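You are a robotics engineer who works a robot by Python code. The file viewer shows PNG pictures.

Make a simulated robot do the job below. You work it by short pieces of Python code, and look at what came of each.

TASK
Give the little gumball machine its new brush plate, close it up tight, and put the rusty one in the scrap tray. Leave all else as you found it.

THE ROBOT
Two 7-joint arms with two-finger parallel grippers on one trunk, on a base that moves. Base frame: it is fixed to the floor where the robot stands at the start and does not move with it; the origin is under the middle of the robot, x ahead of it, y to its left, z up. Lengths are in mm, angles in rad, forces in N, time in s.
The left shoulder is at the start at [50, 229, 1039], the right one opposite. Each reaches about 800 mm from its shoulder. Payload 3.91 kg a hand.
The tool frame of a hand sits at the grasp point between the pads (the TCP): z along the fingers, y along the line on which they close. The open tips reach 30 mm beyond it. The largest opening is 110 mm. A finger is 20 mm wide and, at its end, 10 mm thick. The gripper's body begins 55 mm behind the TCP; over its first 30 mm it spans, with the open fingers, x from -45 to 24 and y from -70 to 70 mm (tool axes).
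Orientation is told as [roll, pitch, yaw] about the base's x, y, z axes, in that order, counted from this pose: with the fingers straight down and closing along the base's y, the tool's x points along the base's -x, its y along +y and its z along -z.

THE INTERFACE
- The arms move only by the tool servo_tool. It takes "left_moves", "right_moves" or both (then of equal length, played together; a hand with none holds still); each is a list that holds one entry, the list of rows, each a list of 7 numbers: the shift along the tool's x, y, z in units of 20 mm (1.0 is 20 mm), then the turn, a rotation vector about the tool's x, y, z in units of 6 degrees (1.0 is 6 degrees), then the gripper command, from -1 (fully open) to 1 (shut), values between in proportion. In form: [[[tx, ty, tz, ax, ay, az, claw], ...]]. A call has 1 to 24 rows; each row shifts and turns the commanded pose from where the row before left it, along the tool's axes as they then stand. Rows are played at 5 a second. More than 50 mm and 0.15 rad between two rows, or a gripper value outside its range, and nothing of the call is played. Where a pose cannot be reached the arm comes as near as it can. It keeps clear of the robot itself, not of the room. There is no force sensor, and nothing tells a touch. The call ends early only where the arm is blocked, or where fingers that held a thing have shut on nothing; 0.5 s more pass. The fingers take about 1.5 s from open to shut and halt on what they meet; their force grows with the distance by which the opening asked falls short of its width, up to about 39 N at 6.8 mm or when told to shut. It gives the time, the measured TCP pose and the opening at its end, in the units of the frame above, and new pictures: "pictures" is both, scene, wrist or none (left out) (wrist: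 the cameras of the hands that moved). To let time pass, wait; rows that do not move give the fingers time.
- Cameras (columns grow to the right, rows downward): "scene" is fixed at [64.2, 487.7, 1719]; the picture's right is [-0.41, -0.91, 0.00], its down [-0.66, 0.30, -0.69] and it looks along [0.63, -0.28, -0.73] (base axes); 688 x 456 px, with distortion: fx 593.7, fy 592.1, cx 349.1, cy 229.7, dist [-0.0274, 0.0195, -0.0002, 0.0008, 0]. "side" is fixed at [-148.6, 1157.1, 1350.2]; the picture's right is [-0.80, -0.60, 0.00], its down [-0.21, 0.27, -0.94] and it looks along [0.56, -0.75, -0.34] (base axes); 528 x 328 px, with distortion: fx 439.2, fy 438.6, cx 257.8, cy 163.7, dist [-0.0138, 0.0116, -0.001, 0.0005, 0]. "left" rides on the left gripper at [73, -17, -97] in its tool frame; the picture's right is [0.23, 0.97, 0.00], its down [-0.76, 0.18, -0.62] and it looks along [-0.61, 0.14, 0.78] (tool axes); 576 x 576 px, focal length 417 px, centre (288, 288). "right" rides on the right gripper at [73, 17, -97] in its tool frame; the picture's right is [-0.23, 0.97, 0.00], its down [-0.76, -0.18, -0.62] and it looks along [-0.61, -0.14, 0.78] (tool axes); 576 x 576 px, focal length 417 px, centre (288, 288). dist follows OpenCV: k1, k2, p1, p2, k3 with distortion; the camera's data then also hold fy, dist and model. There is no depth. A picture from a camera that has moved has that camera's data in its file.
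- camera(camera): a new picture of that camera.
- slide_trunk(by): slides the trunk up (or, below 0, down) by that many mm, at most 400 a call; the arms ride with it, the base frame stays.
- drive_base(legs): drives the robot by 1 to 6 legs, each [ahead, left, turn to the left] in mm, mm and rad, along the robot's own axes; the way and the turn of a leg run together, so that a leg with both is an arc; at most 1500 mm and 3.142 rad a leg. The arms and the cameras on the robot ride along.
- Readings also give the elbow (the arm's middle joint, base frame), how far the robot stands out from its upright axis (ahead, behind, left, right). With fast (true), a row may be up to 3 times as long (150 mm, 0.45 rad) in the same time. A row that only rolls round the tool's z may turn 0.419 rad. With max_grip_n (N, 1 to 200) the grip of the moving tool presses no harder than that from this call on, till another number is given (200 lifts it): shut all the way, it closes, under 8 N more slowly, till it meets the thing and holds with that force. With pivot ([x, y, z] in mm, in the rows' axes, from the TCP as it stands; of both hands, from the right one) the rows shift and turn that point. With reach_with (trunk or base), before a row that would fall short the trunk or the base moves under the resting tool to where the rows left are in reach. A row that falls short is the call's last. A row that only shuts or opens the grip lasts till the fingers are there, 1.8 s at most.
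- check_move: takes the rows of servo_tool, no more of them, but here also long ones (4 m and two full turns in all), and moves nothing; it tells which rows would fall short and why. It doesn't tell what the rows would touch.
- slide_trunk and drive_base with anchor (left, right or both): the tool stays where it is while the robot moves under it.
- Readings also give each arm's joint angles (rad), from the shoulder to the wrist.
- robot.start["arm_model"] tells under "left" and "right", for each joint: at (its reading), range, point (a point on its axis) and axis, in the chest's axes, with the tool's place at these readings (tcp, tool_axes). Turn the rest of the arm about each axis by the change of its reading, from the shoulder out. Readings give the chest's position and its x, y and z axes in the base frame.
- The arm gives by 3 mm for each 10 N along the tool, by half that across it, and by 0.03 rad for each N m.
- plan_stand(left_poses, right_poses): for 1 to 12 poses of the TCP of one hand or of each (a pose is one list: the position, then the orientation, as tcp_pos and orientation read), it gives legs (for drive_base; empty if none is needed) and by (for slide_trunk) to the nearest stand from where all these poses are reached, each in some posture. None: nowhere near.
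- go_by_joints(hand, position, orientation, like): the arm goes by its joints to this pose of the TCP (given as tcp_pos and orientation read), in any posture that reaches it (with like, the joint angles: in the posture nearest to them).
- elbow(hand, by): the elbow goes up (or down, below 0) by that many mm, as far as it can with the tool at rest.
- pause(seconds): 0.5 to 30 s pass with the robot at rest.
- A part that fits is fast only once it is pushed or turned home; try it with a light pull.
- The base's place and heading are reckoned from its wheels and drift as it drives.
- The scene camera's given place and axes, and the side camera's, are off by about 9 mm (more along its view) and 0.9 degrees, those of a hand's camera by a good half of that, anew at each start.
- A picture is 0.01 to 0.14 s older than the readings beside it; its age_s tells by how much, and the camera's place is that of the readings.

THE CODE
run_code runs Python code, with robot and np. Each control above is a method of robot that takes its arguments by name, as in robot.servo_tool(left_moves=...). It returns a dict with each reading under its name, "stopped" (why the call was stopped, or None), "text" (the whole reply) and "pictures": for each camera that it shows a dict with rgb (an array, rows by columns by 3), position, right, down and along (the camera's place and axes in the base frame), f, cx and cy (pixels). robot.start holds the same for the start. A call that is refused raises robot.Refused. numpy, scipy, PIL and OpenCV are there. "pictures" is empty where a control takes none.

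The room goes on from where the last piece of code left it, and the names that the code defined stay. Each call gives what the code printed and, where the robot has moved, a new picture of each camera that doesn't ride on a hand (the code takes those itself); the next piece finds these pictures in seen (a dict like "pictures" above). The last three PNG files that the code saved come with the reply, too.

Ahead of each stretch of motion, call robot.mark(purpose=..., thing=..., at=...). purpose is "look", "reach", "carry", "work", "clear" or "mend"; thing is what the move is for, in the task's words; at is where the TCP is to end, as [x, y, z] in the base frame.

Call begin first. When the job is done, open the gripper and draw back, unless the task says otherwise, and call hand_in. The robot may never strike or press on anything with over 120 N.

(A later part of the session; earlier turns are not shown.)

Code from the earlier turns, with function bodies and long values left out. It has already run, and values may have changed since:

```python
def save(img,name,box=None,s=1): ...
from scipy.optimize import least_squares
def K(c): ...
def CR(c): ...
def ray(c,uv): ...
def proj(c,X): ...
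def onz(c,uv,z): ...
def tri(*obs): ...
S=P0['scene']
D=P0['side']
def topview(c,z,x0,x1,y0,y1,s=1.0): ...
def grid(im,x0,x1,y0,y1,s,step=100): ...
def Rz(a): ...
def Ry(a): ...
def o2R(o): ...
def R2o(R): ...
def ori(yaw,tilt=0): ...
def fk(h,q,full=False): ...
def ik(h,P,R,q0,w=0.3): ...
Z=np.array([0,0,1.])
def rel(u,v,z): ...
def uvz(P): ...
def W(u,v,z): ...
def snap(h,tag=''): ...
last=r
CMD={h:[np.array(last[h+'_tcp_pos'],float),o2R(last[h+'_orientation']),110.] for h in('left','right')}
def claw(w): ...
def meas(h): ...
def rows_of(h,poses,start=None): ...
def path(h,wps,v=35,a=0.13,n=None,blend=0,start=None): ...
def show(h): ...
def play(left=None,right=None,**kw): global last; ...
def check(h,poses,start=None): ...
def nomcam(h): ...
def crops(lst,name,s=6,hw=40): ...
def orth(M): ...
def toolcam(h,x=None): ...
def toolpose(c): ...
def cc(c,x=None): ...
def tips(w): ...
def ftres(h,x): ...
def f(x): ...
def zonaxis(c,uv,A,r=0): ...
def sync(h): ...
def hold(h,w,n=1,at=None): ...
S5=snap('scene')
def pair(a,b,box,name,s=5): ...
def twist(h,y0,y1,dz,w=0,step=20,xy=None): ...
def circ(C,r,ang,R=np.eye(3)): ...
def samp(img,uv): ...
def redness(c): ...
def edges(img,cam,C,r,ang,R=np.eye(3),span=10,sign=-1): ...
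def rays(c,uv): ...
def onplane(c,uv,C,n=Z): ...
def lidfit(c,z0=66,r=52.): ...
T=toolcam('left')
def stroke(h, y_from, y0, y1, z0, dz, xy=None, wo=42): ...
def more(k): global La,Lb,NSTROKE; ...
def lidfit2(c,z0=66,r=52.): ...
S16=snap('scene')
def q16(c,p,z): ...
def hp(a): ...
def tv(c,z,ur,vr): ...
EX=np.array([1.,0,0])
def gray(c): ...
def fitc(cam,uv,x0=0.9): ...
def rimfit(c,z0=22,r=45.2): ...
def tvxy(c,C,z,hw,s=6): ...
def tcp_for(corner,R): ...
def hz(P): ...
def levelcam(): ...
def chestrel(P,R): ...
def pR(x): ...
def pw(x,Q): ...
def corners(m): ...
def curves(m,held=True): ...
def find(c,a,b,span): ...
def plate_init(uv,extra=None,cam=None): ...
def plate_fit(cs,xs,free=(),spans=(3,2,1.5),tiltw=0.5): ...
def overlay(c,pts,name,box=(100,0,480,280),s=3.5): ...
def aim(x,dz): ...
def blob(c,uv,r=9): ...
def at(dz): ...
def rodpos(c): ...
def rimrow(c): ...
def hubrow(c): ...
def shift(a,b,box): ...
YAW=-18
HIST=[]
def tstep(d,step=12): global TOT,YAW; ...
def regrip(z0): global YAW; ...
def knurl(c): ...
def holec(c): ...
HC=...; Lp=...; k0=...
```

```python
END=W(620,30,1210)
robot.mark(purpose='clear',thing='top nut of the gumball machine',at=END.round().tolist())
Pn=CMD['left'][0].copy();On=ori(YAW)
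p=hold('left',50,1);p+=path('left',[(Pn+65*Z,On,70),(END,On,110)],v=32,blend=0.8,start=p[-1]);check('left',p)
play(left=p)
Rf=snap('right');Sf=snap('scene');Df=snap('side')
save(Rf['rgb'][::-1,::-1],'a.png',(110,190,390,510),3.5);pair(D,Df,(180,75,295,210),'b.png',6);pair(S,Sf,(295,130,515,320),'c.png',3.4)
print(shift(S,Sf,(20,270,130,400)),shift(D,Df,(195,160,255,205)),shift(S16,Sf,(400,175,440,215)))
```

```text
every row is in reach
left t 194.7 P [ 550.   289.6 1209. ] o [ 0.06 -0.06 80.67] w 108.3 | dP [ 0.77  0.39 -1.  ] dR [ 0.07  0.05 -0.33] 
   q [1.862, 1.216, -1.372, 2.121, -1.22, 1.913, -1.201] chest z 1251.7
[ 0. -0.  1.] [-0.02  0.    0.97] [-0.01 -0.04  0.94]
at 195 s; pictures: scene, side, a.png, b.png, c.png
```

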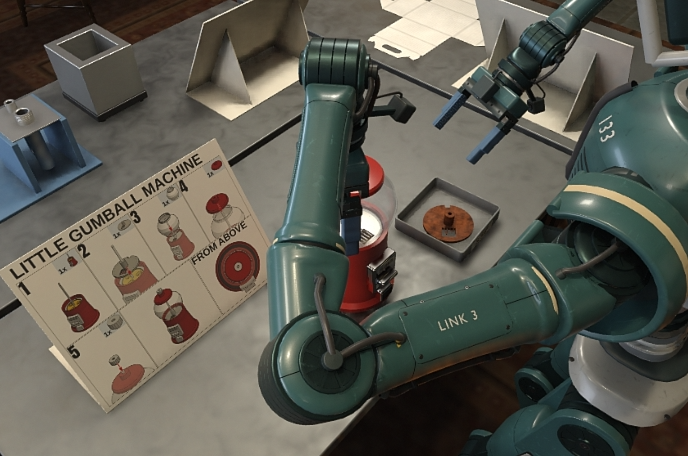

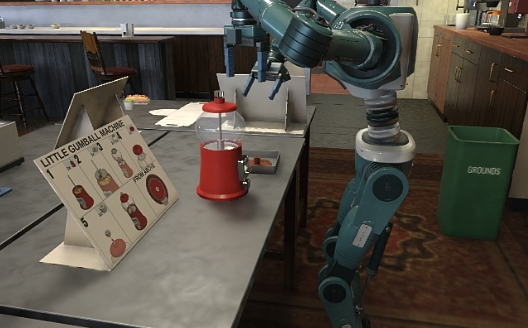

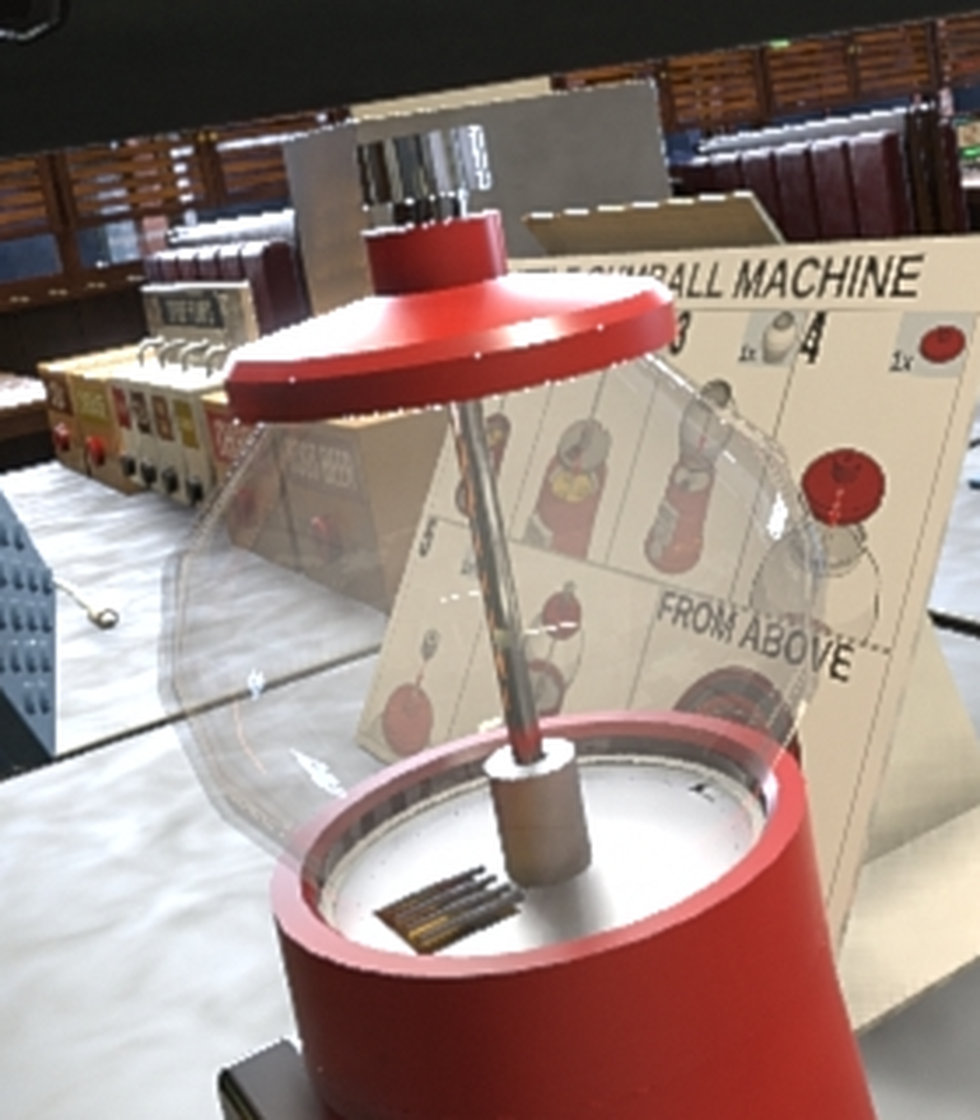

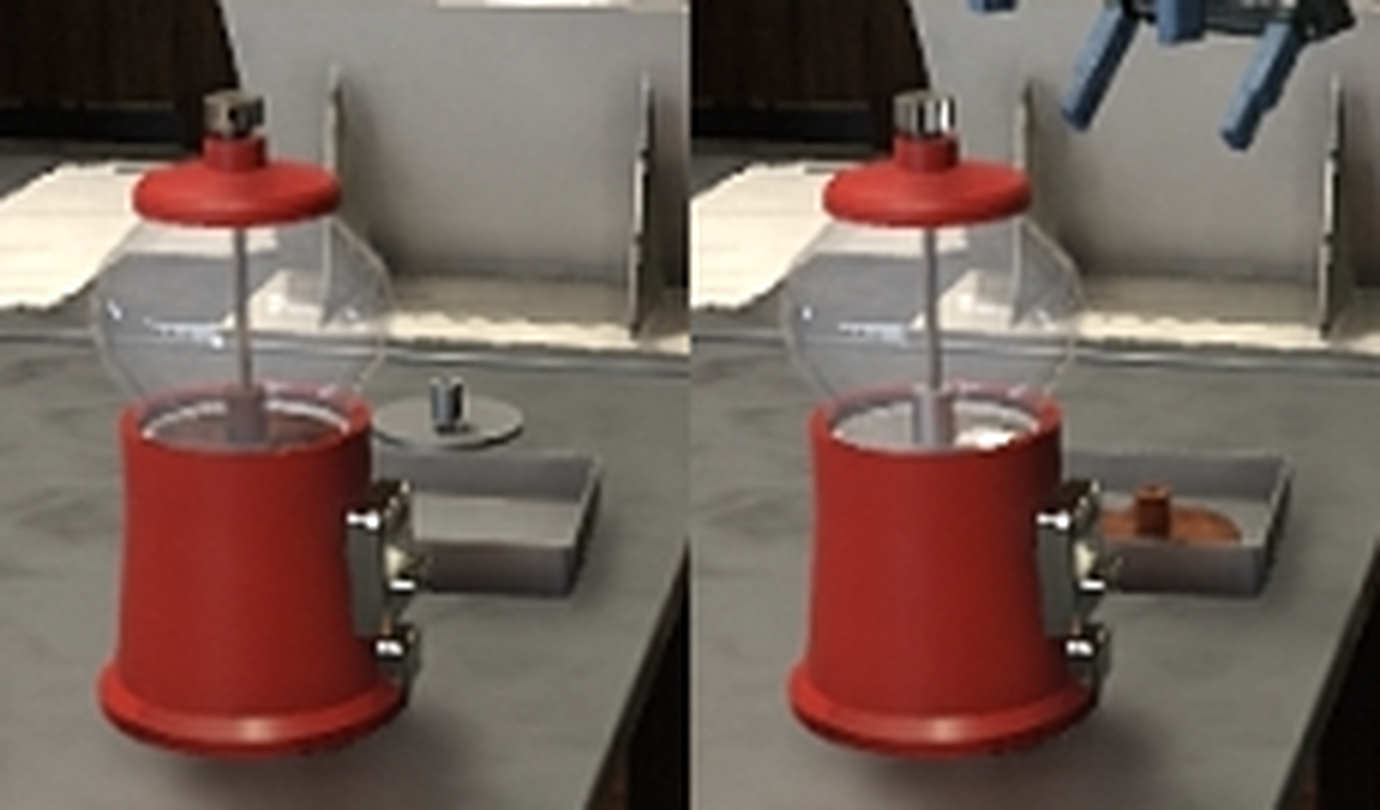

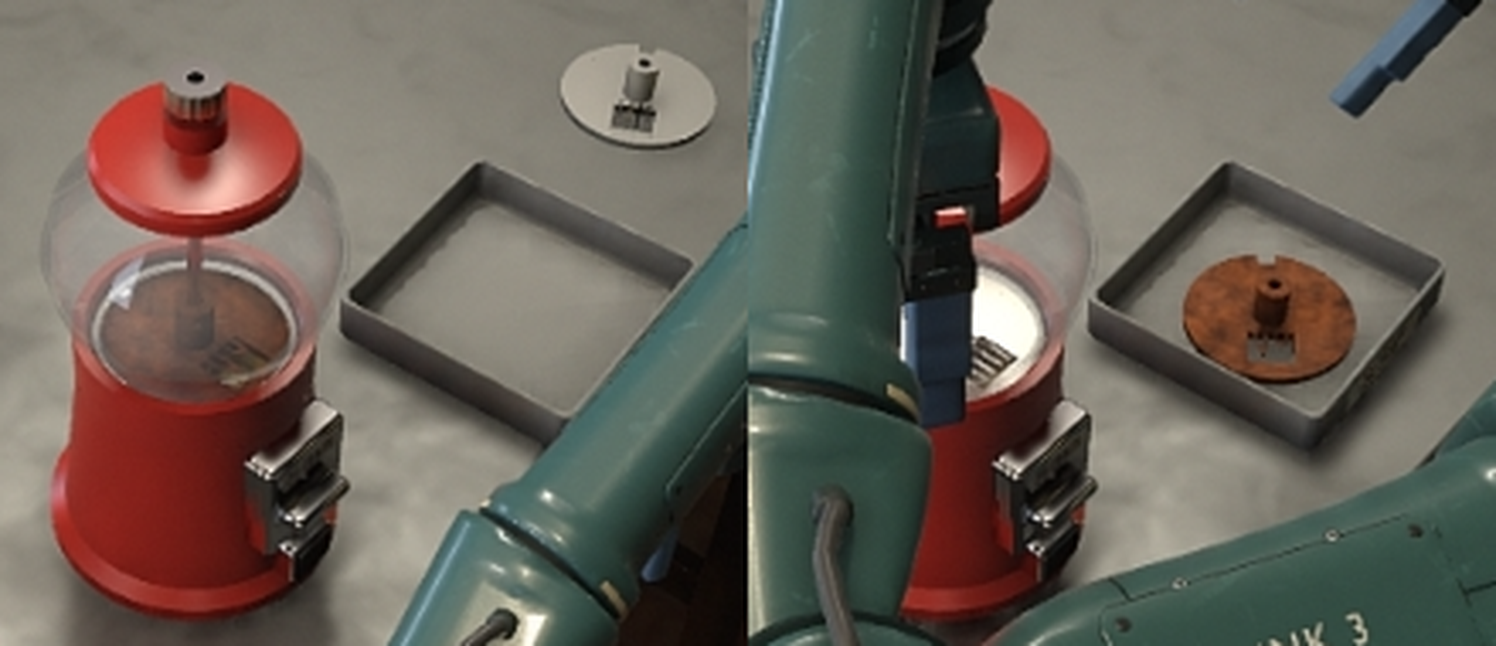

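Request:
hand_in()

```text
Handed in.
```

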